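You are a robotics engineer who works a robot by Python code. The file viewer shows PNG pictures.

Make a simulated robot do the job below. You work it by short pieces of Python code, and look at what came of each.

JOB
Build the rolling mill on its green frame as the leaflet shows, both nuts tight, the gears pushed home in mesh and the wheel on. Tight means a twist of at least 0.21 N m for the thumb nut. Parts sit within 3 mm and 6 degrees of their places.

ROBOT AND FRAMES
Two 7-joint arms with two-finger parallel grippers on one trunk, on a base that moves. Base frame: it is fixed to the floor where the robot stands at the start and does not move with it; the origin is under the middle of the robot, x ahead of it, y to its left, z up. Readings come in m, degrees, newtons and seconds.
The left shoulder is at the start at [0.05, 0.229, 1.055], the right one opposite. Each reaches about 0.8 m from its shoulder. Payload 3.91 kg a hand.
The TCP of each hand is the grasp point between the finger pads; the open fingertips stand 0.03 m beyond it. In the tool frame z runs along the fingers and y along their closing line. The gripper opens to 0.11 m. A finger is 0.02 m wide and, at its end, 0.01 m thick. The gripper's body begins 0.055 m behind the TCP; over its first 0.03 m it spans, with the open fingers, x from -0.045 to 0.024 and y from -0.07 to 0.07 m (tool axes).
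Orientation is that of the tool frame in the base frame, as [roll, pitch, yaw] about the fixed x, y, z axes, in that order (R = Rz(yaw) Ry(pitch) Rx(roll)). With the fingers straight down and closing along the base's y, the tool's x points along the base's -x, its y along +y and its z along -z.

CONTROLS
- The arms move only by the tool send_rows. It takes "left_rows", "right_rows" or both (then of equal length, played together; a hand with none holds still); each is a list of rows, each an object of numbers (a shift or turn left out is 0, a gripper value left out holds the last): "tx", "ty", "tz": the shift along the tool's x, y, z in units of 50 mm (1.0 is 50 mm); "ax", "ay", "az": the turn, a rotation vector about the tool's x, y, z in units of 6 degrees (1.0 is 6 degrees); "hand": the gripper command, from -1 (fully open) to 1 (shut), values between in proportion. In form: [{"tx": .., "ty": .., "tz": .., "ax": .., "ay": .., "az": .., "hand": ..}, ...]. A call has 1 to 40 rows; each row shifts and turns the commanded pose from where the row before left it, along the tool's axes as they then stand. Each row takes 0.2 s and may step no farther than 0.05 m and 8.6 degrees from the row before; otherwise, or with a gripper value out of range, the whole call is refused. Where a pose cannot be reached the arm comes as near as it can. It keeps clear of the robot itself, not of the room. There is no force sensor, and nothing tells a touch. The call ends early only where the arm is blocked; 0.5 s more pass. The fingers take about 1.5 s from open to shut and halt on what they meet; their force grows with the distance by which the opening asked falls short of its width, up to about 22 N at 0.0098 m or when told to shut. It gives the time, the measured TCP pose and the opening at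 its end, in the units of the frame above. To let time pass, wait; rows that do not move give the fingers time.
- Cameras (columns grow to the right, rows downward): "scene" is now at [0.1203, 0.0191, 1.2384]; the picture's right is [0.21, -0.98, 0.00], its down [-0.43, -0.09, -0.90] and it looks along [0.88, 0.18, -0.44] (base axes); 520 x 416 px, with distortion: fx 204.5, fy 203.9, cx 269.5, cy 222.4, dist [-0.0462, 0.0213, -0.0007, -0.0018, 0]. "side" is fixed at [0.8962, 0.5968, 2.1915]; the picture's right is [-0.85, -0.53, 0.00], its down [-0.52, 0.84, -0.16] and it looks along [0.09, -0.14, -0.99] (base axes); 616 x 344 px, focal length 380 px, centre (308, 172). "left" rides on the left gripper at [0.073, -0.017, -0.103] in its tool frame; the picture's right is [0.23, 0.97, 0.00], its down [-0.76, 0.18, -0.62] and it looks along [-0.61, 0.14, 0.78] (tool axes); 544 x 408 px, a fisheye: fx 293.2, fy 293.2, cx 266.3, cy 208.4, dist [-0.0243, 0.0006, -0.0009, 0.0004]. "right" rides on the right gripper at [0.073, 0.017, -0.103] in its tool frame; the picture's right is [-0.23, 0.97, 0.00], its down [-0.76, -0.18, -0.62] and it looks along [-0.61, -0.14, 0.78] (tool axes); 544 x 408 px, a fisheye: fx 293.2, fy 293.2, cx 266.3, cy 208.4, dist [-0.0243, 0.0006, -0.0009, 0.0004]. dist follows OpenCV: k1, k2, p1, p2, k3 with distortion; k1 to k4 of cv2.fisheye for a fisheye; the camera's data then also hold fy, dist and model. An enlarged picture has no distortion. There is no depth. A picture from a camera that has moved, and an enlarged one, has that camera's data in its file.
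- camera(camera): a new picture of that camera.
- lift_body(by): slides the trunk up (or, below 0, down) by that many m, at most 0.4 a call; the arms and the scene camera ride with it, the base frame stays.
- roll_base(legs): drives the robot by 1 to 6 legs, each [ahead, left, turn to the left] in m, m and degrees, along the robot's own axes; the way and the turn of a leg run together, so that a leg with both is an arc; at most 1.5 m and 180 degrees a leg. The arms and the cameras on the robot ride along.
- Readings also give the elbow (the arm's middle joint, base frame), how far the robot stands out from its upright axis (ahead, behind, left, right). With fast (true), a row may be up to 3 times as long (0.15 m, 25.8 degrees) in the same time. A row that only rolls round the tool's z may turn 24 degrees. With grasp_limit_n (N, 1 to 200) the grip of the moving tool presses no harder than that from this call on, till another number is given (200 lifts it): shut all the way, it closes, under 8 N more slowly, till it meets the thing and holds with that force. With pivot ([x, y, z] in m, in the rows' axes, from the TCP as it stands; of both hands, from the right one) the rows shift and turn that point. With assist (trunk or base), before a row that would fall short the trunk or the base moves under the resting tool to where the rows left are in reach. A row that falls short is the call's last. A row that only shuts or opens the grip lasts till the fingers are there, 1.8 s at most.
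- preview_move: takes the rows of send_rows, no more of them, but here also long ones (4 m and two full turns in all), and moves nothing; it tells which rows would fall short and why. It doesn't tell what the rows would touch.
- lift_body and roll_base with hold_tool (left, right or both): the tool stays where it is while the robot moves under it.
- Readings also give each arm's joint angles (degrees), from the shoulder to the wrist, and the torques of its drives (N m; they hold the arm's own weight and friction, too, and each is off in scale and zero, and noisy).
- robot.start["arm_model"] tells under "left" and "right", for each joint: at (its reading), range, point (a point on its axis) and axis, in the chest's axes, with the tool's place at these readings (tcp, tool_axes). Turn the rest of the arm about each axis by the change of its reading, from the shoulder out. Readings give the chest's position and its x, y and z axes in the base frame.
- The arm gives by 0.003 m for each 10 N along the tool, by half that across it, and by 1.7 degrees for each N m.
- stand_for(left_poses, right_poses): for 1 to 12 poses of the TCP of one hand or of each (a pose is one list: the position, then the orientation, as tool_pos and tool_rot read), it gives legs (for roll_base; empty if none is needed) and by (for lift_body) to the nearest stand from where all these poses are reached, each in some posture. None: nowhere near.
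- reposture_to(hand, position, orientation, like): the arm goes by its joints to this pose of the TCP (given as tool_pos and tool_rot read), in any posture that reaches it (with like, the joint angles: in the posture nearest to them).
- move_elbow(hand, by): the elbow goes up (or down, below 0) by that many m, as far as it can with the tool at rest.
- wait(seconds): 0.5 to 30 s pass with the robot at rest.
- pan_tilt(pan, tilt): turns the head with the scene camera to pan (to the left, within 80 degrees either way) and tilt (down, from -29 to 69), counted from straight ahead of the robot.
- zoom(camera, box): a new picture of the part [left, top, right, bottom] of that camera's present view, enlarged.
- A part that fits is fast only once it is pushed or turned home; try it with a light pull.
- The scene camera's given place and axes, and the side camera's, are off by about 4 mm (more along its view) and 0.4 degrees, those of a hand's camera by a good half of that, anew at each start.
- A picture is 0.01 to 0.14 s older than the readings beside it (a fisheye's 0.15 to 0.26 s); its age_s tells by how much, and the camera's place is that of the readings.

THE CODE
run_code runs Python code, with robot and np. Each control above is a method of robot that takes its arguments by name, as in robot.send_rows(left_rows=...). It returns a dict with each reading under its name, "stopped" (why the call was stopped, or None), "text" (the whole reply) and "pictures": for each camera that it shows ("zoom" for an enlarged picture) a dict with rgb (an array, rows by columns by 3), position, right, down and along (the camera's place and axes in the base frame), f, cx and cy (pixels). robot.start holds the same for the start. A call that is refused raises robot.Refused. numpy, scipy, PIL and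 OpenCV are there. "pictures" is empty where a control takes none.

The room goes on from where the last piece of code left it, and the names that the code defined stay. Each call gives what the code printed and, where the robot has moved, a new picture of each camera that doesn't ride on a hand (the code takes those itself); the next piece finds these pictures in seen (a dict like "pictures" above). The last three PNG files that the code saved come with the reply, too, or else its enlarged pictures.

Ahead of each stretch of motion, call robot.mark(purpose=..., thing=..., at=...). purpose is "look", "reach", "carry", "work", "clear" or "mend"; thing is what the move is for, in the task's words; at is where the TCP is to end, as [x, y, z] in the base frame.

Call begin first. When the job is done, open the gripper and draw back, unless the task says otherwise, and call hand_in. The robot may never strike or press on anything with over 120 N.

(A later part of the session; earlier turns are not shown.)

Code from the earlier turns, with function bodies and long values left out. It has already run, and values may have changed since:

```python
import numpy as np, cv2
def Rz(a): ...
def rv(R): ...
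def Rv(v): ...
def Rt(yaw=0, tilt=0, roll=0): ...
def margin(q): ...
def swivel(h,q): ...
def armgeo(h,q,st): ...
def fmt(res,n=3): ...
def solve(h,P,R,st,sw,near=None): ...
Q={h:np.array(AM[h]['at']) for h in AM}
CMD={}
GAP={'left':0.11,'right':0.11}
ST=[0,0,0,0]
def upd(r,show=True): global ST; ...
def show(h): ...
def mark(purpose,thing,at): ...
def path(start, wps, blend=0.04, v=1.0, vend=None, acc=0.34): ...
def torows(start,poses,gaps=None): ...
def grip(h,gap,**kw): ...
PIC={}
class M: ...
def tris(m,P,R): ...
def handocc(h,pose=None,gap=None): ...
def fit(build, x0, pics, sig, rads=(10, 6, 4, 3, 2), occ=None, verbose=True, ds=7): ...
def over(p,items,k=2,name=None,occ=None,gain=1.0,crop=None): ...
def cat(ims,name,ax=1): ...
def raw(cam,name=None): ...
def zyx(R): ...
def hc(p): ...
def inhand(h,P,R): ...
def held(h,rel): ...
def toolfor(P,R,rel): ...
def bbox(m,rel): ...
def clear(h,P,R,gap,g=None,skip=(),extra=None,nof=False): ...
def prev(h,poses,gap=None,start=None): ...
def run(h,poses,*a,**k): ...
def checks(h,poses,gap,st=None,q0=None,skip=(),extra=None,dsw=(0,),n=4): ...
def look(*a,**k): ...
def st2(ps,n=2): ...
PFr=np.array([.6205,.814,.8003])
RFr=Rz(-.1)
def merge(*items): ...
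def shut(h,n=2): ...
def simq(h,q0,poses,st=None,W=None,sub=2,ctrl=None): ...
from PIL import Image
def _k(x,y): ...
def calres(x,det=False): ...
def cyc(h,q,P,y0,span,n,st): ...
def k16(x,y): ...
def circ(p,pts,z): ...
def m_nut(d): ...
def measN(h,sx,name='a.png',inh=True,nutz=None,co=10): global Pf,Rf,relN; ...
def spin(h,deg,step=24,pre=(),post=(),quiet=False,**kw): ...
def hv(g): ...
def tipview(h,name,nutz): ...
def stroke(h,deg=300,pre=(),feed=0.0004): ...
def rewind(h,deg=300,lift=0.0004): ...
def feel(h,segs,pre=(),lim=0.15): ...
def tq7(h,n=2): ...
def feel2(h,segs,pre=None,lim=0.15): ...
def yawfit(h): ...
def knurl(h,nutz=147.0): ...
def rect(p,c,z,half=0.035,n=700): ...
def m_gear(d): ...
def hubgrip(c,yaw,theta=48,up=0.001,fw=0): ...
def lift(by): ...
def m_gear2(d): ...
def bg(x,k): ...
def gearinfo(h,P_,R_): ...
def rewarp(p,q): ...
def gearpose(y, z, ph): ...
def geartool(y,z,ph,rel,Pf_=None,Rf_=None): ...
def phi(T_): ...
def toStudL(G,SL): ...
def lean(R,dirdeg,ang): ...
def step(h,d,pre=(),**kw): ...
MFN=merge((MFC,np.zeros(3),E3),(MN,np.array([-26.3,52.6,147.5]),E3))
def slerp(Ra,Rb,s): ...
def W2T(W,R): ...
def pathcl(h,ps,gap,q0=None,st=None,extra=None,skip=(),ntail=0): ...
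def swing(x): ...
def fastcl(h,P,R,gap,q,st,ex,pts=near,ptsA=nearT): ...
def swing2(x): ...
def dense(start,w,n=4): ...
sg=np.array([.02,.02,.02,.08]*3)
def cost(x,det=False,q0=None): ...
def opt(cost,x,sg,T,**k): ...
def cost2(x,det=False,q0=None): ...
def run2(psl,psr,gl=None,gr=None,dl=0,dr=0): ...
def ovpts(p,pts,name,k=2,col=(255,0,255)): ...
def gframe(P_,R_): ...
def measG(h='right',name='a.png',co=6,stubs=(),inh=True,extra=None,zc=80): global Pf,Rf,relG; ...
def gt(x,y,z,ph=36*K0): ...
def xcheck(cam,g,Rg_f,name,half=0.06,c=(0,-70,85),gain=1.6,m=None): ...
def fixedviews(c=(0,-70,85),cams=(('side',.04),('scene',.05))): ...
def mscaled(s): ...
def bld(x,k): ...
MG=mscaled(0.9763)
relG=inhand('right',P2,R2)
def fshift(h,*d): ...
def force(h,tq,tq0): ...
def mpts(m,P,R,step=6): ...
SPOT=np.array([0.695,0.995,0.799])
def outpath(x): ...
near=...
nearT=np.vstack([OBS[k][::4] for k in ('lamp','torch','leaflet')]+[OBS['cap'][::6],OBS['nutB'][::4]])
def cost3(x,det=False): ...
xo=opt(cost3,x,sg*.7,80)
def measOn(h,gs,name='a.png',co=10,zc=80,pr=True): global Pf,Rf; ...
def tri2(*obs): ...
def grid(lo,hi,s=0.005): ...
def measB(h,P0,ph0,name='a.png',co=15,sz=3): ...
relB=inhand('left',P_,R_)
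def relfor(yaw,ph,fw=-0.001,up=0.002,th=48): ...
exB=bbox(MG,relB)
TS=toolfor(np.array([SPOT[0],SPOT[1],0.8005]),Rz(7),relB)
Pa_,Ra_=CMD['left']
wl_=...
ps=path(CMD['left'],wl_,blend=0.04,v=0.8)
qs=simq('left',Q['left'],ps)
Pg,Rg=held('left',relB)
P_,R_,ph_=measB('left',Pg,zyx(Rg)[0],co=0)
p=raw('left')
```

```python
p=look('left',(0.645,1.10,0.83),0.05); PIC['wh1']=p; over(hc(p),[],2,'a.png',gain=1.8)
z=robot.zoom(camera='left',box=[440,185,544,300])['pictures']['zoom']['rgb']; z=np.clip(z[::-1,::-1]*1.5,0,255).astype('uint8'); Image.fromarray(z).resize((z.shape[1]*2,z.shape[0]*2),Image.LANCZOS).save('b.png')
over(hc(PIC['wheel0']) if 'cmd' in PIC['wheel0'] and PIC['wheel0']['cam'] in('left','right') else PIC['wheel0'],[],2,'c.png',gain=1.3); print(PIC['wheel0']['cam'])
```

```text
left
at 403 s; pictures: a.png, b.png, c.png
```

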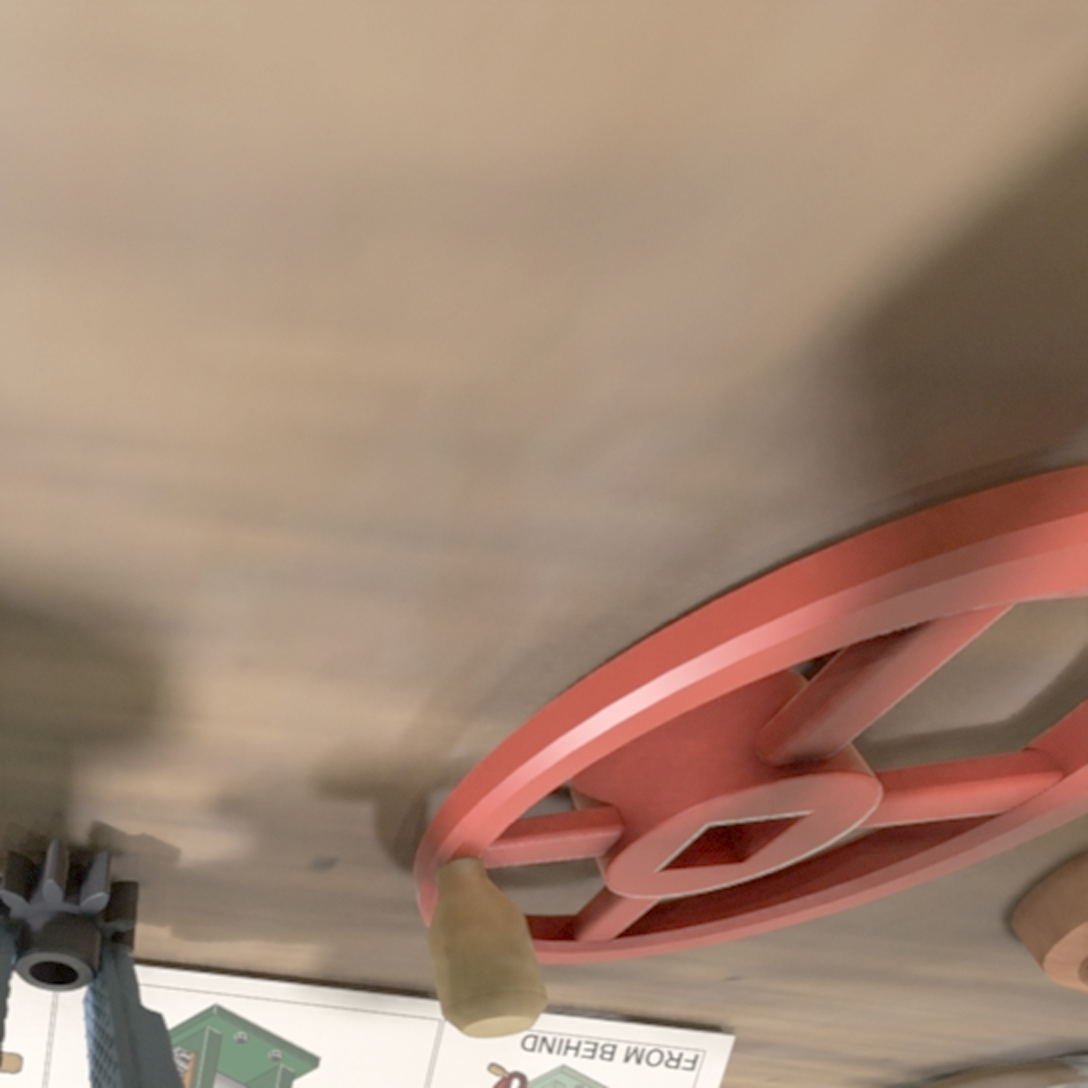

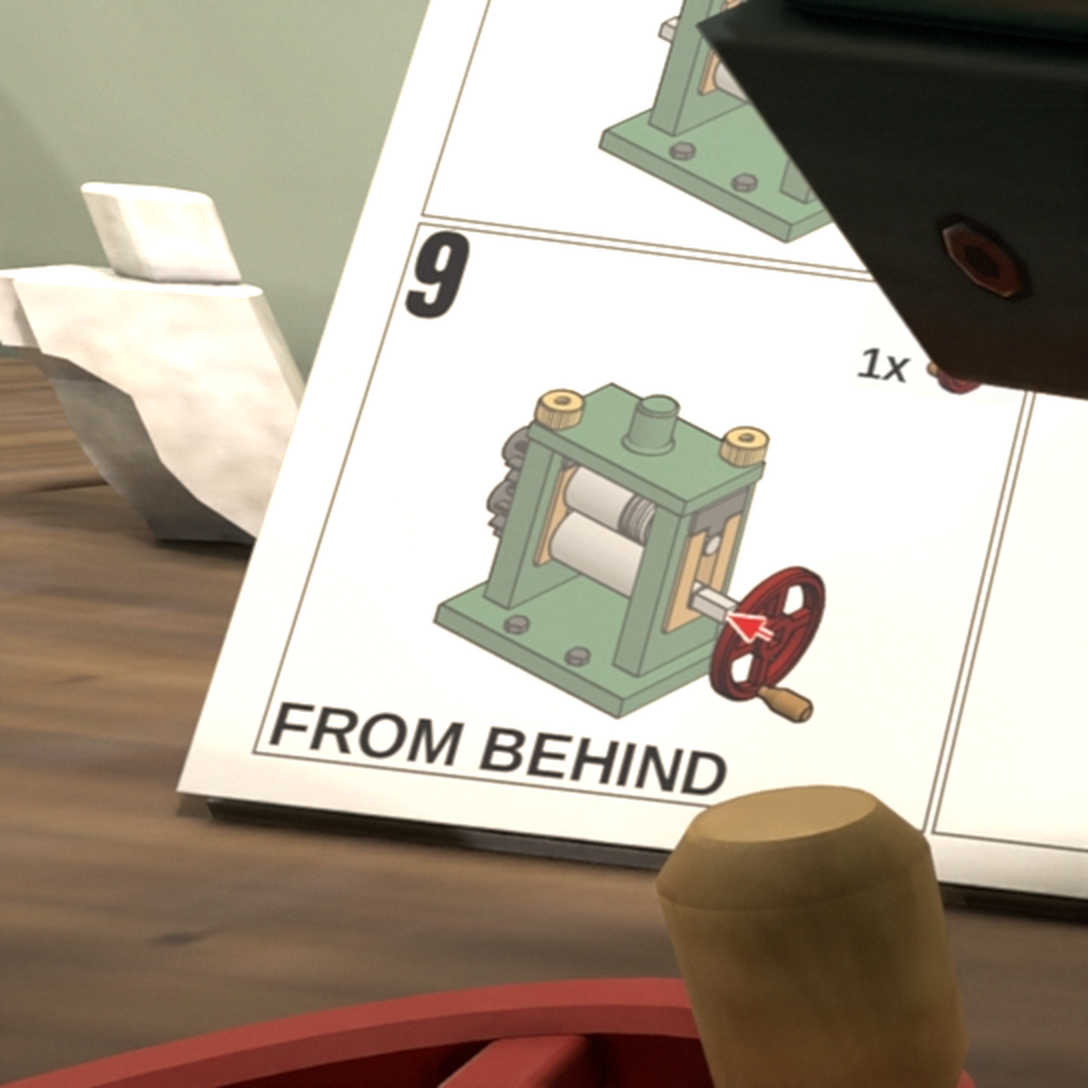

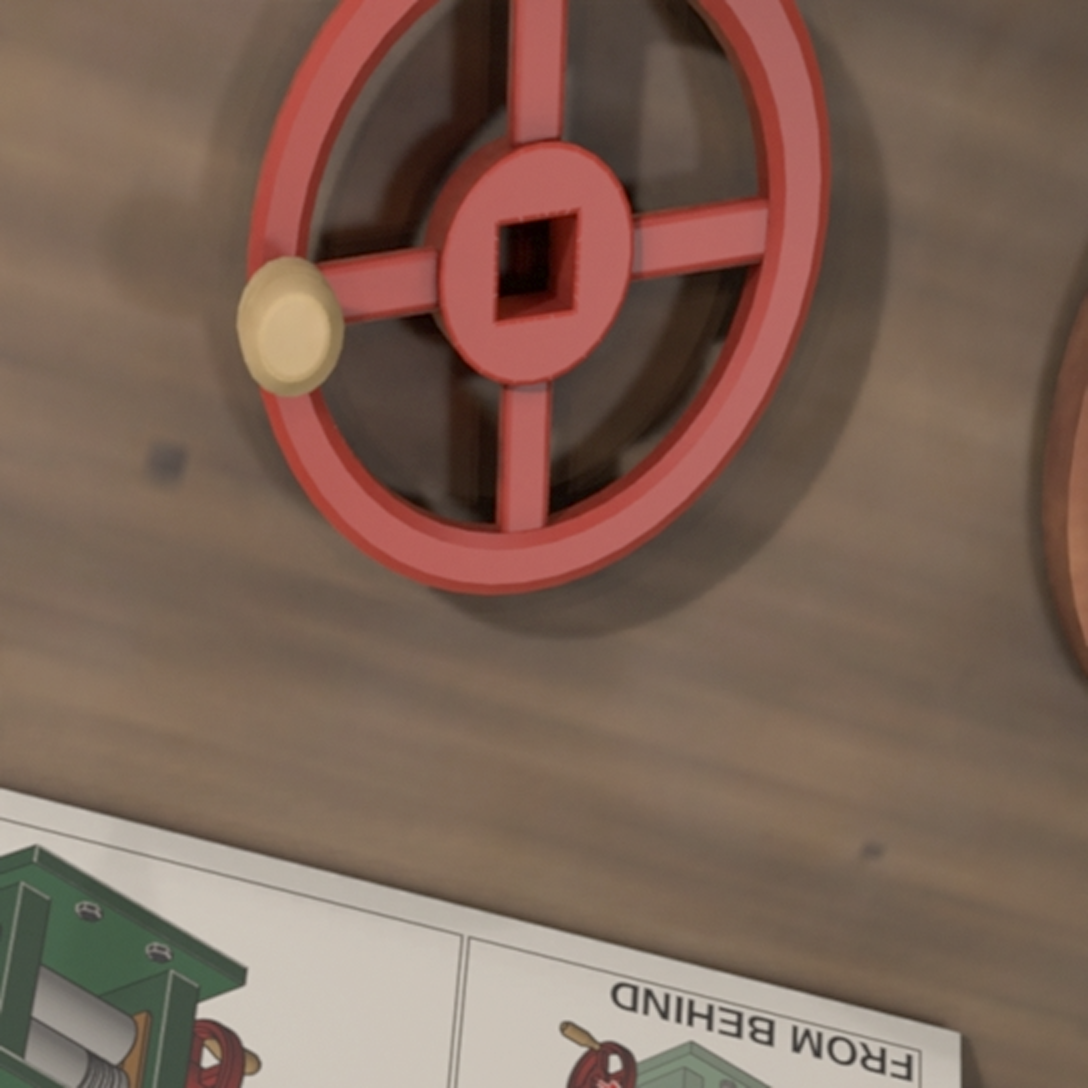

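```python
def m_wheel(d):
    Ro,Ri,z0,z1,ch,rh,Hh,sq,sw,sz,rH,rk,zt=d; m=M()
    m.cyl((0,0),rh,0,Hh,ends=(1,1),n=32)
    for r_,z_ in ((Ro,z0+ch),(Ro,z1-ch),(Ro-ch,z1),(Ri+ch,z1),(Ri,z1-ch),(Ri,z0+ch)): m.ring((0,0),r_,z_,n=64)
    prof=[(Ro-ch,z0),(Ro,z0+ch),(Ro,z1-ch),(Ro-ch,z1),(Ri+ch,z1),(Ri,z1-ch),(Ri,z0+ch),(Ri+ch,z0)]
    A=np.linspace(0,2*np.pi,33)
    for a,b in zip(A[:-1],A[1:]):
        for (r0,h0),(r1,h1) in zip(prof,prof[1:]+prof[:1]):
            v=[np.array((r*np.cos(t),r*np.sin(t),h)) for r,h,t in ((r0,h0,a),(r0,h0,b),(r1,h1,b),(r1,h1,a))]
            m.T+=[(v[0],v[1],v[2]),(v[0],v[2],v[3])]
    m.ring((0,0),Ro-ch,z0,n=64)
    m.line((sq,sq,Hh),(-sq,sq,Hh),(-sq,-sq,Hh),(sq,-sq,Hh),(sq,sq,Hh))
    zm=(z0+z1)/2
    for bx in ((rh,Ri,-sw,sw),(-Ri,-rh,-sw,sw),(-sw,sw,rh,Ri),(-sw,sw,-Ri,-rh)):
        m.box(*bx,zm-sz,zm+sz,edges=False)
    for s1 in (1,-1):
        for s2 in (1,-1):
            for z_ in (zm+sz-1,zm-sz+1):
                m.line((s1*(rh+1),s2*(sw+.02),z_),(s1*(Ri-1),s2*(sw+.02),z_)); m.line((s2*(sw+.02),s1*(rh+1),z_),(s2*(sw+.02),s1*(Ri-1),z_))
    m.cyl((rH,0),rk,zt-16,zt-3,ends=(0,0)); m.ring((rH,0),rk-2.6,zt); m.cyl((rH,0),3.5,z1,zt-16,ends=(0,0),sil=False)
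    return m
dW=np.array([44.75,35,12.7,25.1,2.3,14.75,26.1,5.7,4,4.5,39.7,7.5,65])
PW=np.array([0.643,1.113,0.8005]); yW=-72
pics=[hc(PIC['wheel0']),hc(PIC['wh1'])]
MW=m_wheel(dW)
cat([np.array(over(q,[(MW,PW,Rz(yW))],1,gain=1.5)) for q in pics],'a.png')
```

```text
at 403 s; pictures: a.png
```

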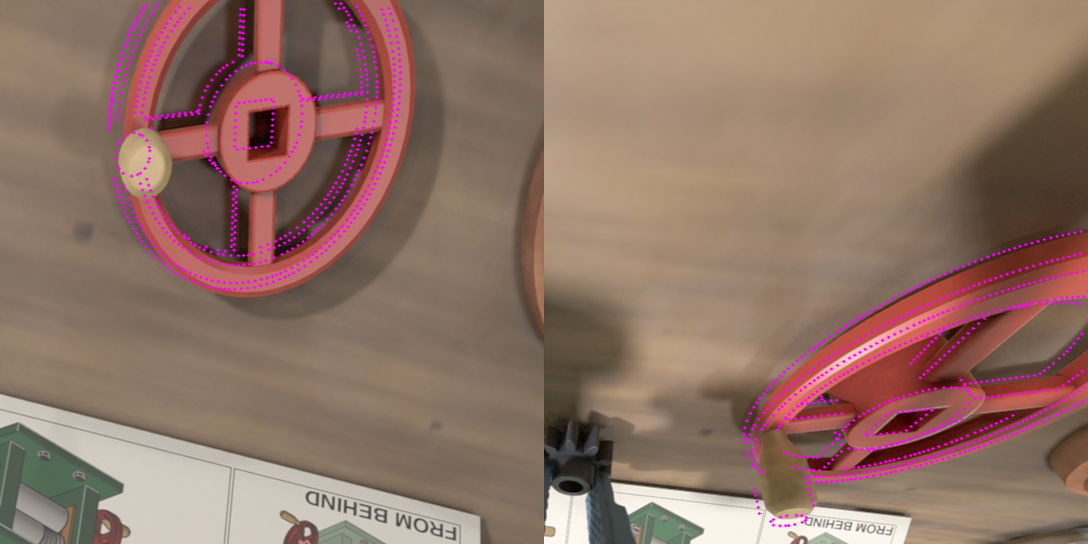

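```python
PW=np.array([0.644,1.115,0.8005])
RWF=np.array([[0,-1.,0],[0,0,1],[-1,0,0]])  # columns: x=down, y=front, z=left
print(np.linalg.det(RWF),RWF[:,0],RWF[:,1],RWF[:,2])
def rimgrip(Pw,yw,al,th,flip,dep=0.017):
    R=Rt(yw-al,th); c=Pw+[0,0,0.019]; P=c-dep*R[:,2]
    return (P,R@Rz(180) if flip else R)
def wheeltool(y,rel,x=0,z=60,ph=0,Pf_=None,Rf_=None):
    Pf_=PFr if Pf_ is None else Pf_; Rf_=RFr if Rf_ is None else Rf_
    return toolfor(Pf_+Rf_@np.array([x,y,z])*1e-3,Rf_@RWF@Rz(ph),rel)
for al in (-45,-25,0,25,45):
    for th in (20,35):
        for flip in (0,):
            G=rimgrip(PW,yW,al,th,flip); rel=(G[1].T@(PW-G[0]),G[1].T@Rz(yW)); T=wheeltool(100,rel); T2=wheeltool(69,rel)
            qg=solve('left',*G,ST,75,Q['left']); qt=solve('left',*T,ST,65,np.array([30,40,-50,100,60,-40,0.]))
            print(al,th,'pick',np.round(qg).astype(int),fmt(clear('left',*G,.108,armgeo('left',qg,ST),('wheel',)),2),'| put',np.round(qt).astype(int),fmt(clear('left',*T,.098,armgeo('left',qt,ST),('wheel',)),2),'|',fmt(clear('left',*T2,.098,None,('wheel',)),2))
```

```text
1.0 [ 0.  0. -1.] [-1.  0.  0.] [0. 1. 0.]
-45 20 pick [ 33  49 -81 117  24 -65  57] f+/table 5, f+u/terra 34 | put [ 28  31 -69  80 133 -46 118] f-/table 9, f-/frame 30 | f-/frame 2, f-/table 9
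-45 35 pick [ 23  52 -79 118  -1 -55  67] f+/table 4, f+u/terra 28 | put [ 35  28 -71  79 118 -55 134] f-/table 8, f-/frame 29 | f-/frame 1, f-/table 8
-25 20 pick [ 28  51 -73 115  32 -59  29] f+/table 5, f+/leaflet 47 | put [ 27  34 -70  87 126 -36 106] f-/table 24, f-/frame 36 | f-/frame 9, f+/bushes 20
-25 35 pick [ 11  54 -62 116  18 -41  29] f+/table 4, cam/terra 38 | put [ 33  33 -72  91 102 -42 133] f-/table 22, f-/frame 35 | f-/frame 10, f+/bushes 21
0 20 pick [ 26  51 -67 111  47 -57  -8] f+/table 5, f+/leaflet 38 | put [ 24  36 -72  93 121 -23  87] f+/rollsin 42, f+/frame 44 | f+/frame 18, f-/bushes 26
0 35 pick [ 10  53 -52 110  55 -40 -24] f+/table 4, cam/terra 24 | put [ 31  37 -75 101  73 -28 139] f+/rollsin 42, f+/frame 43 | f-/frame 18, f-/bushes 26
25 20 pick [ 29  50 -66 106  61 -60 -41] f+/table 5, f+/leaflet 38 | put [ 22  37 -74  97 135 -11  49] f+/table 24, f+/frame 36 | f+/frame 9, f-/bushes 20
25 35 pick [ 19  51 -55 101  78 -52 -62] f+/table 4, cam/terra 24 | put [  29   38  -81  107 -162   18  -10] f+/table 22, f+/frame 35 | f+/frame 10, f-/bushes 21
45 20 pick [ 34  47 -68 102  68 -66 -63] f+/table 5, f+/leaflet 43 | put [  21   37  -77   96 -168   -9  -28] f+/table 9, f+/frame 30 | f+/frame 2, f+/table 9
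45 35 pick [ 28  48 -60  94  86 -63 -82] f+/table 4, cam/terra 24 | put [ 28  38 -88 106 141  21  27] f+/table 8, f+/frame 29 | f+/frame 1, f+/table 8
at 403 s; pictures: none, as the robot has not moved
```

```python
GW=rimgrip(PW,yW,-10,25,0); relW=(GW[1].T@(PW-GW[0]),GW[1].T@Rz(yW)); TW=wheeltool(102,relW)
HW=(GW[0]-0.075*GW[1][:,2]+[0,0,0.015],GW[1]); print(HW[0],TW[0],np.degrees(rv(TW[1]@GW[1].T)))
TS=toolfor(np.array([SPOT[0],SPOT[1],0.8003]),Rz(7),relB)
psH=path(TS,[(TS[0]+[-0.012,0.004,0.05],TS[1]),(np.array([0.655,1.07,0.945]),Rt(-35,27)),HW],blend=0.04,v=0.8)
qh=checks('left',psH,0.07,skip=('table',),n=6)
qg=simq('left',qh,path(HW,[GW]))[-1]; print(np.round(qg))
w_=rv(TW[1]@GW[1].T); ang=np.linalg.norm(w_)
for sgn in (1,-1):
    wv=w_ if sgn>0 else w_/ang*(ang-2*np.pi)
    wl_=[(GW[0]+[0,0,0.06],GW[1]),(np.array([0.63,1.09,0.93]),Rv(wv*.33)@GW[1]),(np.array([0.62,1.04,0.93]),Rv(wv*.66)@GW[1]),(TW[0]+[0,0.025,0.02],Rv(wv*.97)@GW[1]),TW]
    ps=path(GW,wl_,blend=0.03); print(sgn); checks('left',ps,0.089,q0=qg,skip=('wheel','table'),extra=bbox(MW,relW),n=6)
```

```text
[0.6257 1.1493 0.9179] [0.622  0.9504 0.8674] [-18.511  117.5377 117.5052]
  rows 12 sw [ 82  83  89  95 102 108 109] margin 14 err 0.0000 qend [  80   64 -124  129   42  -39   31]
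   dsw 0 f+u@0/wheel 23, f+@0/leaflet 41, body@0/rollsin 48, f-@0/frame 63, body@0/blockL 67, body@0/bushes 67
[  67.   51. -121.  114.   31.  -33.   39.]
1
  rows 25 sw [109 106 104 102 100  95  85  85] margin 19 err 0.0000 qend [ 45  38 -96  94 144 -16  87]
   dsw 0 part@24/rollsin 8, part@24/frame 28, part@24/bushes 35, part@24/blockL 37, part@0/leaflet 46, part@24/cap 48
-1
  rows 29 sw [109 106 106 108 109 108 114 116 116] margin 13 err 0.0000 qend [  69   29 -131   94 -125  -21   14]
   dsw 0 part@28/rollsin 8, part@28/frame 28, part@28/bushes 35, part@28/blockL 37, part@0/leaflet 46, part@28/cap 48
at 403 s; pictures: none, as the robot has not moved
```

```python
r=run('left',st2(path(CMD['left'],[TS],v=0.3),1))
mark('clear','gear',TS[0]+[0,0,0.05]); grip('left',0.04)
P_,R_,phB=measB('left',np.array([SPOT[0],SPOT[1],0.801]),7,co=0)
```

```text
t 404.0 stand [ 0.2812  1.0031  1.2817 -7.5   ]
left P [0.6911 0.997  0.8462] yaw,tilt,roll [-9.8 30.  -0.3] gap 0.0236 q [  56.9   23.2 -105.1  101.6   21.   -72.3   96.8] sw 82 | meas-cmd mm [ 3.5  0.9 -0. ] deg [-0.11 -0.16  0.38]
   torq [11.12, -1.17, 4.69, 3.39, -0.47, -0.07, 0.02]
left P [0.6907 0.9968 0.8462] yaw,tilt,roll [-9.8 30.  -0.2] gap 0.0403 q [  56.9   23.2 -105.2  101.6   20.9  -72.3   96.8] sw 82 | meas-cmd mm [ 3.1  0.7 -0. ] deg [-0.02 -0.18  0.43]
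   torq [11.58, -0.07, 4.93, 2.86, -0.42, -0.02, 0.05]
fit [ 0.06  0.16 -1.13 -0.33  0.22  0.65] 
 sd [0.2  0.06 0.13 0.17 0.16 0.19] ['n327 med0.54']
gear [0.6951 0.9952 0.7999] 6.6710200352050455
  finger corner in gear: height over teeth 2.42  along/across [-0.91 -0.45]
at 405 s; pictures: scene, side, a.png
```

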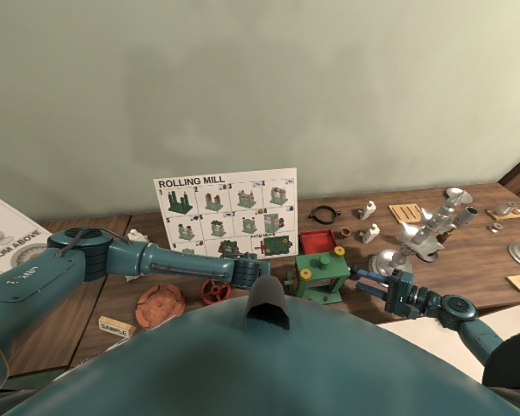

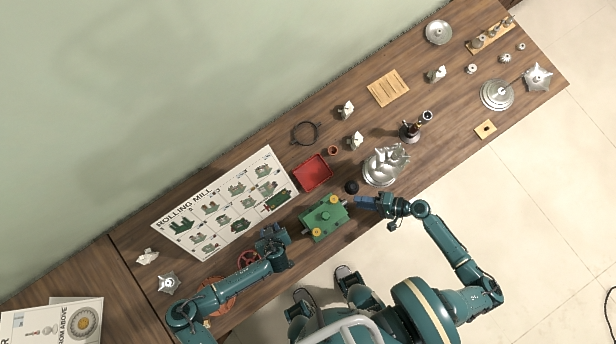

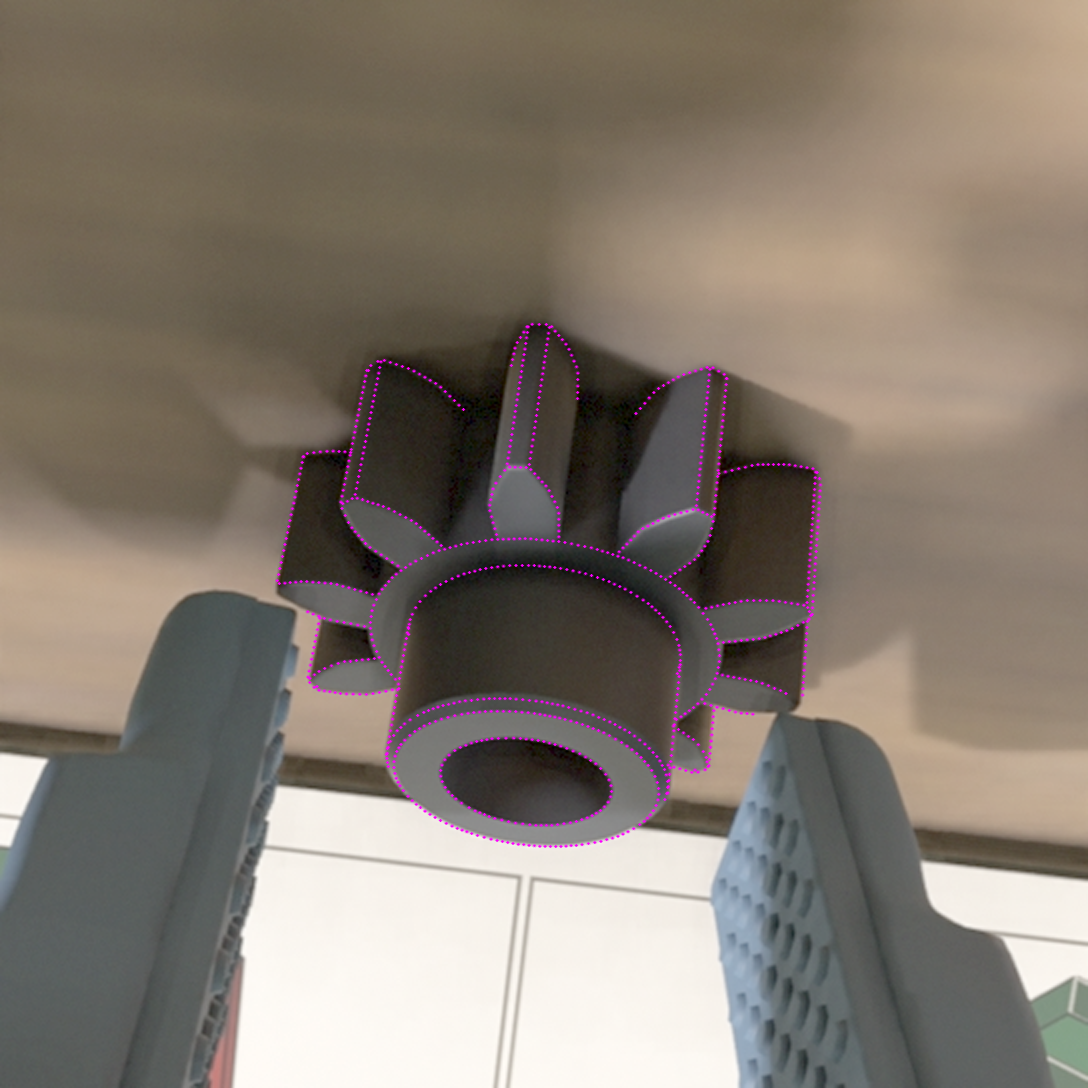

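```python
gB_=P_.copy()
psH=path(CMD['left'],[(TS[0]+[-0.012,0.004,0.055],TS[1]),(np.array([0.655,1.07,0.945]),Rt(-35,27)),HW],blend=0.04,v=0.8)
mark('reach','wheel',GW[0])
rows=torows(CMD['left'],st2(psH)); rows[4]['hand']=-1.0
r=robot.send_rows(left_rows=rows); upd(r,False); print(r['stopped']); CMD['left']=HW; GAP['left']=0.11; show('left')
GR=hubgrip(np.array([0.695,0.995,0.800]),-8,48,up=0.002,fw=-0.001)
PG=(GR[0]+[-0.006,0.001,0.022],GR[1])
wr=outpath(xo)[1:4]+[(GR[0]+[-0.012,0,0.07],GR[1]),PG]
psR=path(CMD['right'],wr,blend=0.04,v=0.85); checks('right',psR,.042,n=8); print(prev('right',psR))
```

```text
None
left P [0.6287 1.1503 0.9157] yaw,tilt,roll [-61.7  25.2   0.1] gap 0.1099 q [  79.1   64.2 -124.   128.4   41.1  -37.8   30.6] sw 109 | meas-cmd mm [ 3.   1.  -2.2] deg [-0.13 -0.17  0.34]
   torq [8.6, 0.16, 3.89, 2.47, -0.05, 0.41, -0.01]
  rows 20 sw [68 75 67 53 46 41 38 38] margin 13 err 0.0000 qend [ 27   7 -82  93 -20 -84  84]
   dsw 0 f+@0/rollsin 15, f-@0/gearA 24, f-@4/nutA 25, f-@3/cap 25, mot@2/lamp 28, f-@3/blockR 28, f-@2/bushes 31, f-@3/frame 31
every row is in reach
at 408 s; pictures: scene, side
```

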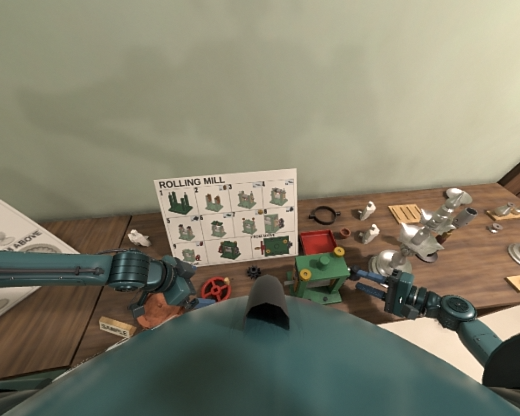

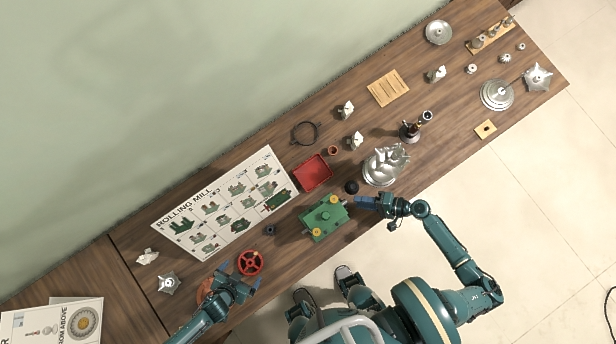

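```python
mark('reach','gear',GR[0])
rows=torows(CMD['right'],st2(psR)); rows[9]['hand']=hv(0.042)
r=robot.send_rows(right_rows=rows); upd(r,False); print(r['stopped']); GAP['right']=0.042
if not r['stopped']: CMD['right']=PG
show('right')
P_,R_,phB=measB('right',gB_,6.7)
```

```text
None
right P [0.6674 0.9995 0.8643] yaw,tilt,roll [-7.8 47.9  0.3] gap 0.0425 q [ 26.8   7.2 -82.5  94.2 -19.9 -84.4  84.1] sw 37 | meas-cmd mm [-4.7  1.2  0. ] deg [0.21 0.07 0.42]
   torq [7.9, -4.25, 3.97, 5.32, -0.79, 0.14, 0.01]
fit [ 8.22 -2.44 -3.32  0.14  0.1   0.2 ] 
 sd [0.22 0.08 0.1  0.16 0.13 0.15] ['n345 med0.36']
gear [0.7038 0.9938 0.7993] 6.843992671652959
  finger corner in gear: height over teeth 24.67  along/across [-16.11   0.15]
at 412 s; pictures: scene, side, a.png
```

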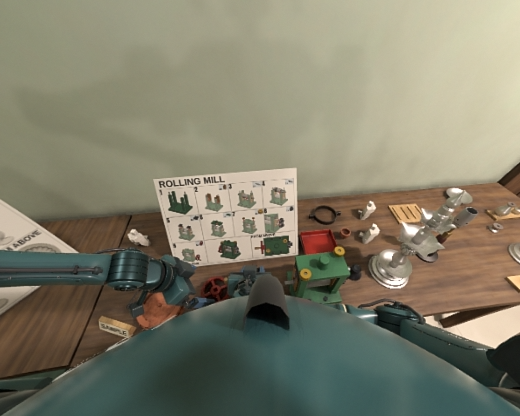

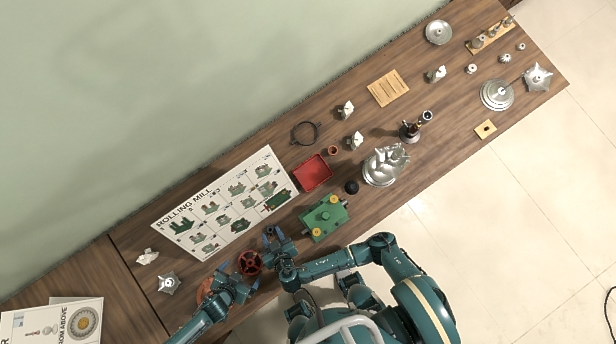

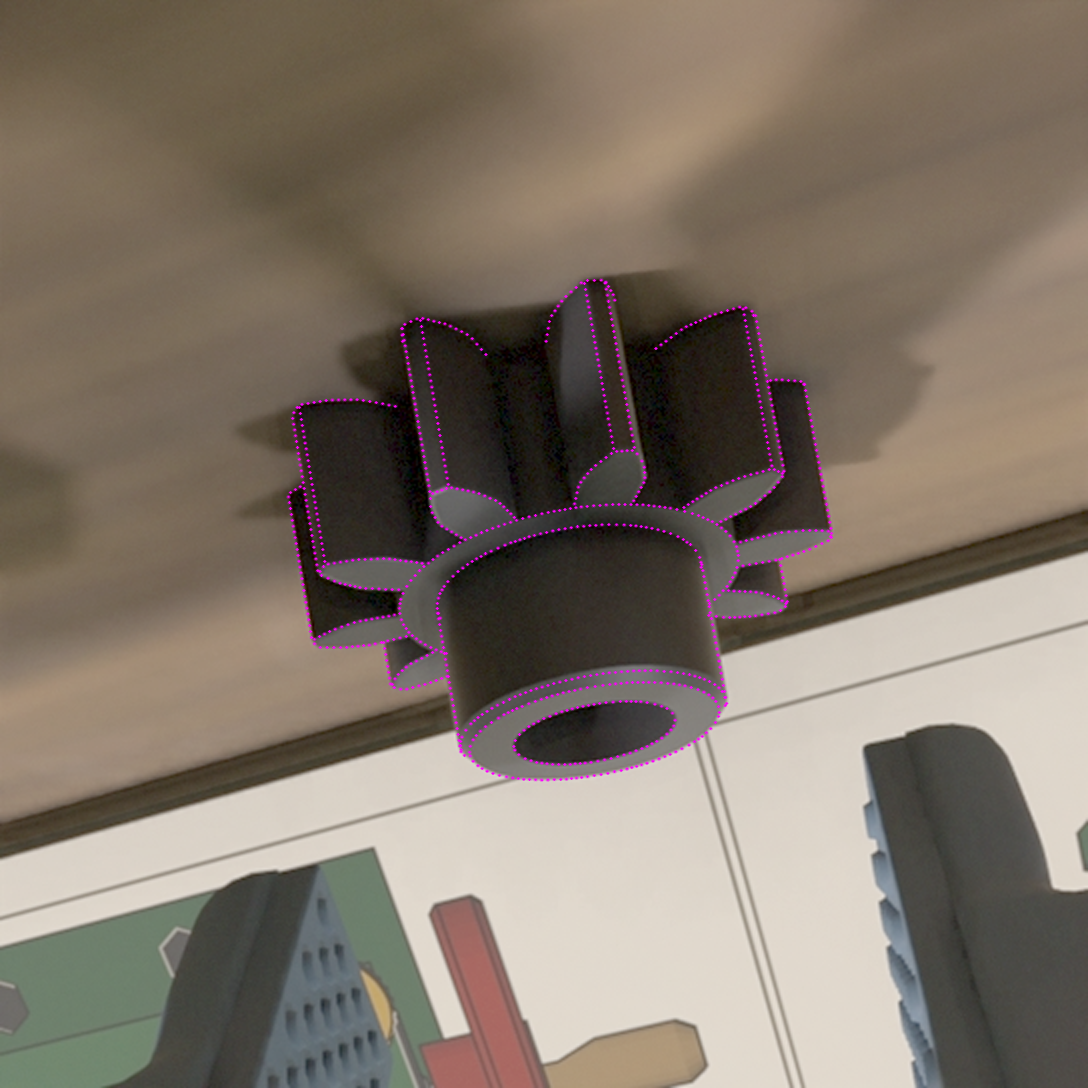

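```python
gB_=P_.copy(); GR=hubgrip(gB_,-8,48,up=0.002,fw=0.0)
ps=path(CMD['right'],[(GR[0]+[-0.002,0,0.008],GR[1]),GR],blend=0.01,v=0.45); checks('right',ps,.042,skip=('table',),n=5)
r=run('right',st2(ps,1)); r=shut('right')
P_,R_,phB=measB('right',gB_,phB,co=0); relGA=relG; relG=inhand('right',P_,R_); print(relG[0],relGA[0])
```

```text
rows 3 sw [38 39 39 39] margin 29 err 0.0000 qend [ 28   6 -82  87 -20 -79  86]
   dsw 0 body@2/wheel 15, f+@2/leaflet 37, body@2/rollsin 41, fore@2/nutB 42, fore@2/frame 54
t 413.4 stand [ 0.2791  1.0028  1.2804 -7.5   ]
right P [0.683  0.9969 0.8427] yaw,tilt,roll [-7.8 47.9  0.3] gap 0.0425 q [ 27.9   6.5 -82.8  88.1 -19.2 -79.6  86.1] sw 40 | meas-cmd mm [-5.   0.9  1.1] deg [0.21 0.07 0.42]
   torq [8.55, -4.22, 4.09, 4.6, -0.84, 0.12, 0.0]
right P [0.6832 0.9968 0.8425] yaw,tilt,roll [-7.8 47.8  0.3] gap 0.0233 q [ 27.9   6.5 -82.8  88.1 -19.2 -79.6  86.1] sw 40 | meas-cmd mm [-4.8  0.7  0.9] deg [0.23 0.17 0.42]
   torq [8.57, -4.75, 3.84, 4.74, -0.84, 0.02, 0.01]
fit [-0.42  0.01  0.13 -0.01 -0.07 -0.46] 
 sd [0.21 0.08 0.11 0.17 0.15 0.3 ] ['n235 med0.52']
gear [0.7034 0.9938 0.7994] 6.835747441287912
  finger corner in gear: height over teeth 1.86  along/across [0.55 0.05]
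[ 0.0209 -0.      0.0398] [ 0.0248 -0.      0.0344]
at 415 s; pictures: scene, side, a.png
```

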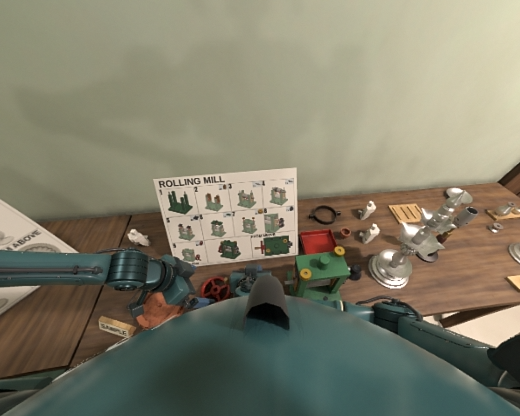

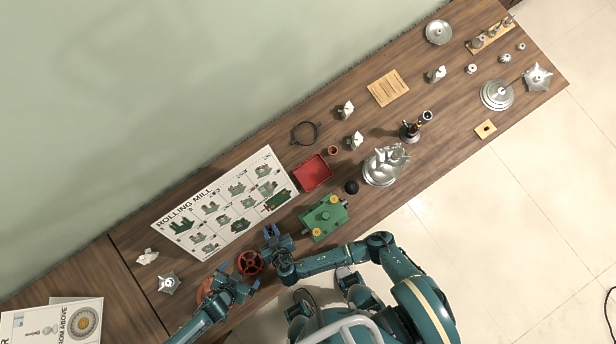

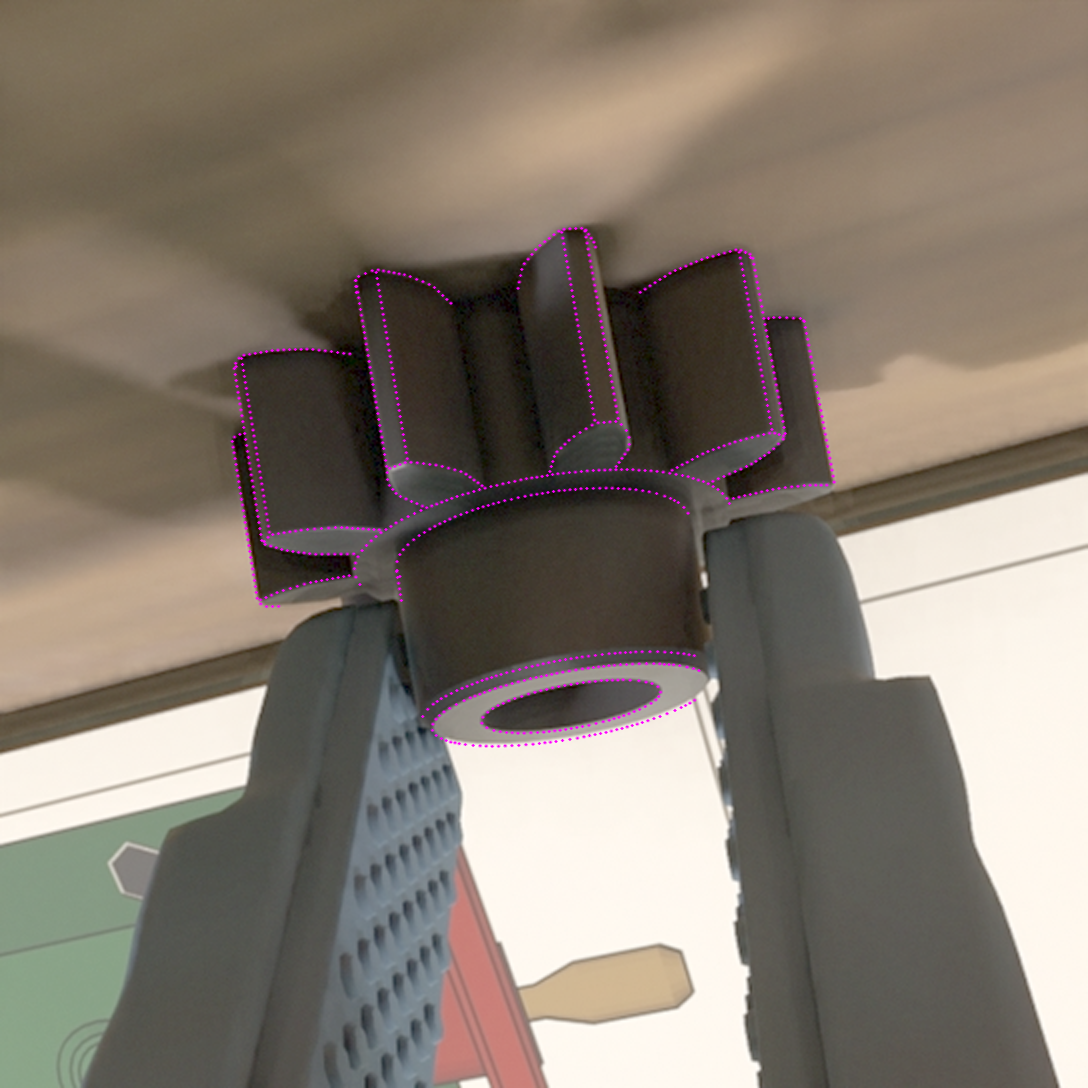

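```python
exG=bbox(MG,relG); Pf,Rf=np.array([0.6252,0.8142,0.8003]),Rz(-0.8)
KU=18+36*7; TU=gt(0,-102,100,KU); print(phi(TU),TU[0]); PRE2=(gt(-8,-104,108,KU)[0],TU[1])
Pa_,Ra_=CMD['right']
def backpath(x): return [(Pa_+[-0.004,0,0.06],Ra_)]+[(np.array(x[4*i:4*i+3]),slerp(Ra_,TU[1],np.clip(x[4*i+3],0,1))) for i in range(3)]+[PRE2]
def cost4(x,det=False):
    ps=path(CMD['right'],backpath(x),blend=0.04,v=0.85); qs=simq('right',Q['right'],ps,ST)
    ce=np.array([fastcl('right',P,R,.0236,q,ST,exG,near,nearT) for q,(P,R) in list(zip(qs,ps))[2:-2]])
    c=ce[:,0].min(); e=ce[:,1].max(); mg=min(margin(q) for q in qs); q2=qs[:,1].max()
    L=sum(np.linalg.norm(a[0]-b[0]) for a,b in zip([CMD['right']]+ps,ps))
    J=max(0,0.024-c)*1000+e*500+max(0,12-mg)*0.7+max(0,q2-74)*0.8+L*25
    if det: print('c %.0f e %.0f m %.0f q2max %.0f L %.2f rows %d'%(c*1000,e*1000,mg,q2,L,len(ps)),np.round(qs[-1]),round(swivel('right',qs[-1])))
    return J
x=np.array([0.705,0.93,1.03,0.15,0.70,0.78,1.085,0.6,0.595,0.67,1.01,0.95]); cost4(x,True)
xb=opt(cost4,x,sg*.7,100)
psR=path(CMD['right'],backpath(xb),blend=0.04,v=0.85); checks('right',psR,.0236,extra=exG,skip=('table',),n=10); print(prev('right',psR))
```

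```text
75.4 [0.6085 0.6701 0.9042]
c 12 e 2 m 12 q2max 80 L 0.61 rows 21 [-26.  46.  -2.  97. 142. -43. -12.] 77
[np.float64(0.704), np.float64(0.928), np.float64(1.032), np.float64(0.061), np.float64(0.718), np.float64(0.796), np.float64(1.098), np.float64(0.581), np.float64(0.546), np.float64(0.632), np.float64(0.975), np.float64(0.915)] 17.01863711702092
c 24 e 0 m 13 q2max 71 L 0.68 rows 23 [-26.  38.   5.  97. 130. -48.  -4.] 67
  rows 23 sw [40 41 44 46 51 81 79 68 67] margin 13 err 0.0001 qend [-26  38   5  97 130 -48  -4]
   dsw 0 part@22/rollsin 11, part@22/gearA 16, body@0/wheel 17, part@0/leaflet 19, mot@20/lamp 24, part@16/nutA 27, part@16/frame 35, part@22/blockR 36, part@22/bushes 36, part@22/cap 39
every row is in reach
at 415 s; pictures: scene, side
```

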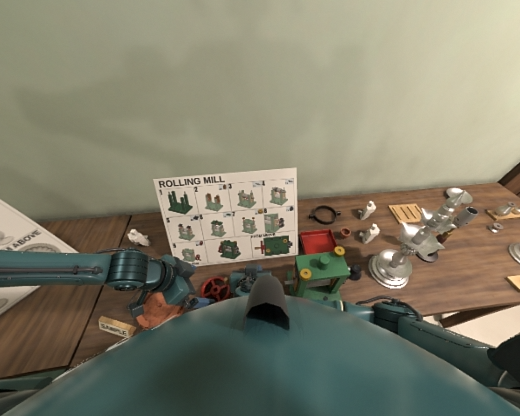

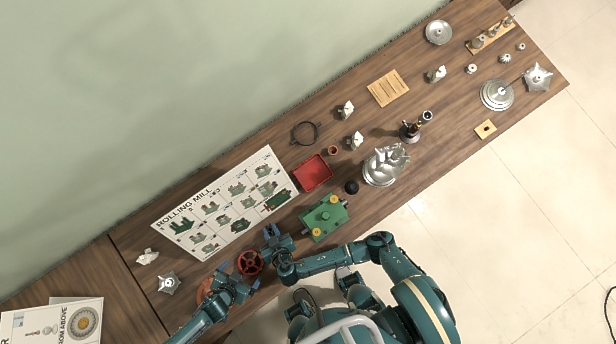

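```python
dn=dense(CMD['right'],psR,3); cs=[clear('right',P,R,.0236,None,('table','rollsin','gearA','wheel','leaflet'),exG)[0] for P,R in dn[20:]]; c=min(cs); print(c)
if c[0]>0.018:
    mark('carry','gear',TU[0]); r=run('right',st2(psR))
    p_,r_=gearpose(-68.8,60,0); MGA=merge((MG,p_*1e3,r_))
    P_,R_=measG(stubs=(100,),extra=MGA,co=12,zc=90)
```

```text
(np.float64(0.020281033103363724), 'mot', 'lamp')
t 419.8 stand [ 0.2792  1.0027  1.2806 -7.5   ]
right P [0.5982 0.6689 0.9139] yaw,tilt,roll [-48.9 -10.   78.9] gap 0.0233 q [-25.9  35.1   7.8  97.  124.8 -51.7  -1.2] sw 62 | meas-cmd mm [-2.2  0.7  1.7] deg [0.   0.06 0.41]
   torq [2.97, 6.38, 5.05, 5.13, 1.42, -0.31, 0.0]
slip mm [ 0.15 -0.06  0.51] deg [ 0.21  0.74 -0.1 ]
fit [ 0.57  0.61 -0.16 -0.   -0.11  0.32] 
 sd [0.08 0.08 0.06 0.04 0.05 0.04] ['n647 med0.53', 'n515 med0.64']
frame [0.6258 0.8143 0.8001] [-0.48 -0.11  0.  ]  gear in frame [  -8.67 -103.63  108.14] axis tilt x,z [ 0.42 -0.22] phase 17.8
  stub 100 [ 0.06  1.03 -0.22]
at 420 s; pictures: scene, side, z.png, a.png
```

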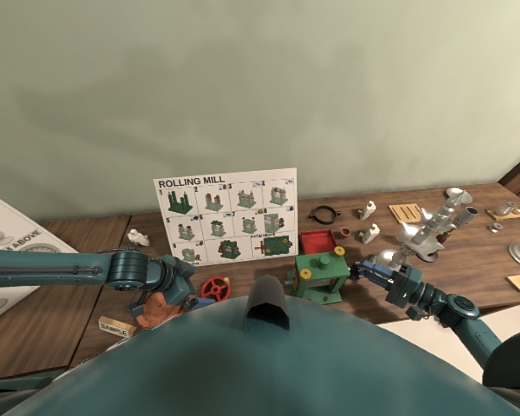

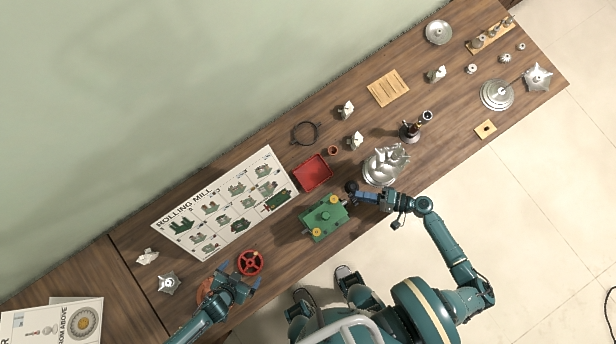

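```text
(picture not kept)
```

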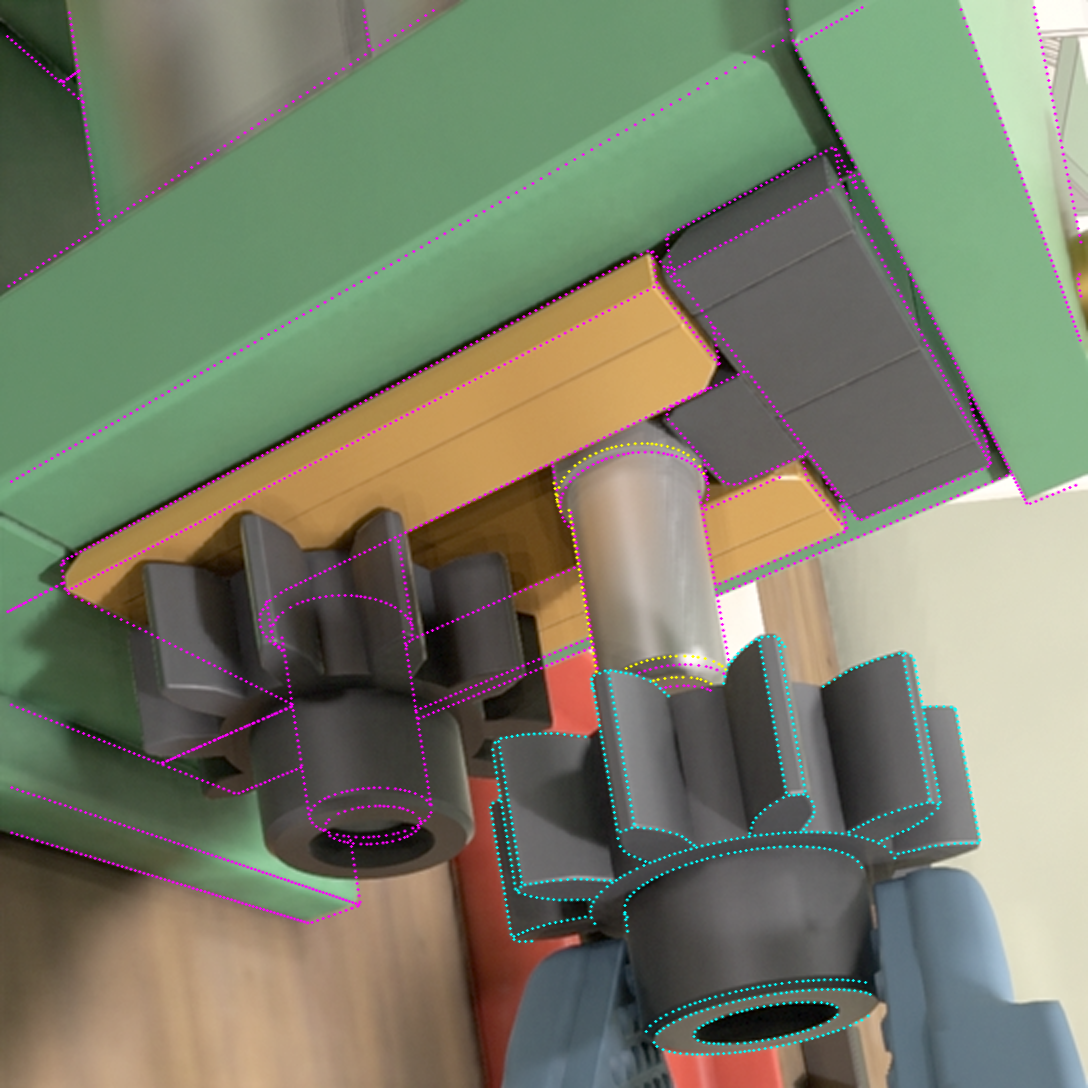

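```python
ps=path(CMD['right'],[gt(-1,-99,101,KU),gt(0,-95.5,99.8,KU)],blend=0.005,v=0.3)
r=run('right',st2(ps)); P_,R_=measG(stubs=(100,),extra=MGA,zc=85)
def lowgear(P_,R_,g=(-68.8,60,0)):
    def b(x,k): p_,r_=gearpose(g[0]+x[1],g[1]+x[2],g[2]+x[3]); return MG,Pf+Rf@(p_+[x[0]*1e-3,0,0]),Rf@r_
    x=fit(b,np.zeros(4),[hc(PIC['pz'])],(1,2,1,4),(10,6,4,3,2),np.concatenate([tris(MG,P_,R_),handocc('right',CMD['right'],GAP['right'] or .0236)]),False); print('  lower gear x,y,z,phase',(x+[0,*g]).round(2)); return b(x,0)
it=lowgear(P_,R_); over(hc(PIC['pz']),[(MFN,Pf,Rf),(MG,P_,R_),it],2,'a.png',gain=1.6)
xcheck('side',gframe(P_,R_)[0],Rf.T@R_,'b.png',half=.04);
```

```text
t 420.7 stand [ 0.2792  1.0027  1.2806 -7.5   ]
right P [0.6076 0.677  0.9056] yaw,tilt,roll [-49.3  -9.9  78.8] gap 0.0233 q [-23.9  34.    5.8  95.7 123.5 -50.6  -1.4] sw 60 | meas-cmd mm [-1.3  0.5  1.6] deg [0.08 0.29 0.45]
   torq [3.06, 5.9, 4.63, 5.19, 1.35, -0.19, -0.02]
slip mm [ 0.01  0.01 -0.05] deg [0.01 0.01 0.01]
fit [ 0.48 -0.46  0.12 -0.08 -0.22 -0.19] 
 sd [0.08 0.07 0.07 0.04 0.06 0.04] ['n639 med0.60', 'n481 med0.65']
frame [0.6261 0.815  0.7999] [-0.67 -0.33 -0.08]  gear in frame [  0.37 -96.3   99.84] axis tilt x,z [ 0.2  -0.09] phase 17.8
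  stub 100 [ 0.05  0.73 -0.14]
  lower gear x,y,z,phase [ -0.49 -68.77  59.97  -0.67]
fit [-0.58 -0.26] 
 sd [0.2  0.18] ['n79 med0.42']
side view dir [ 0.01 -0.13 -0.99] shift along [ 1.   -0.    0.01] [-0.58 -0.26]
at 421 s; pictures: scene, side, a.png, z.png, b.png
```

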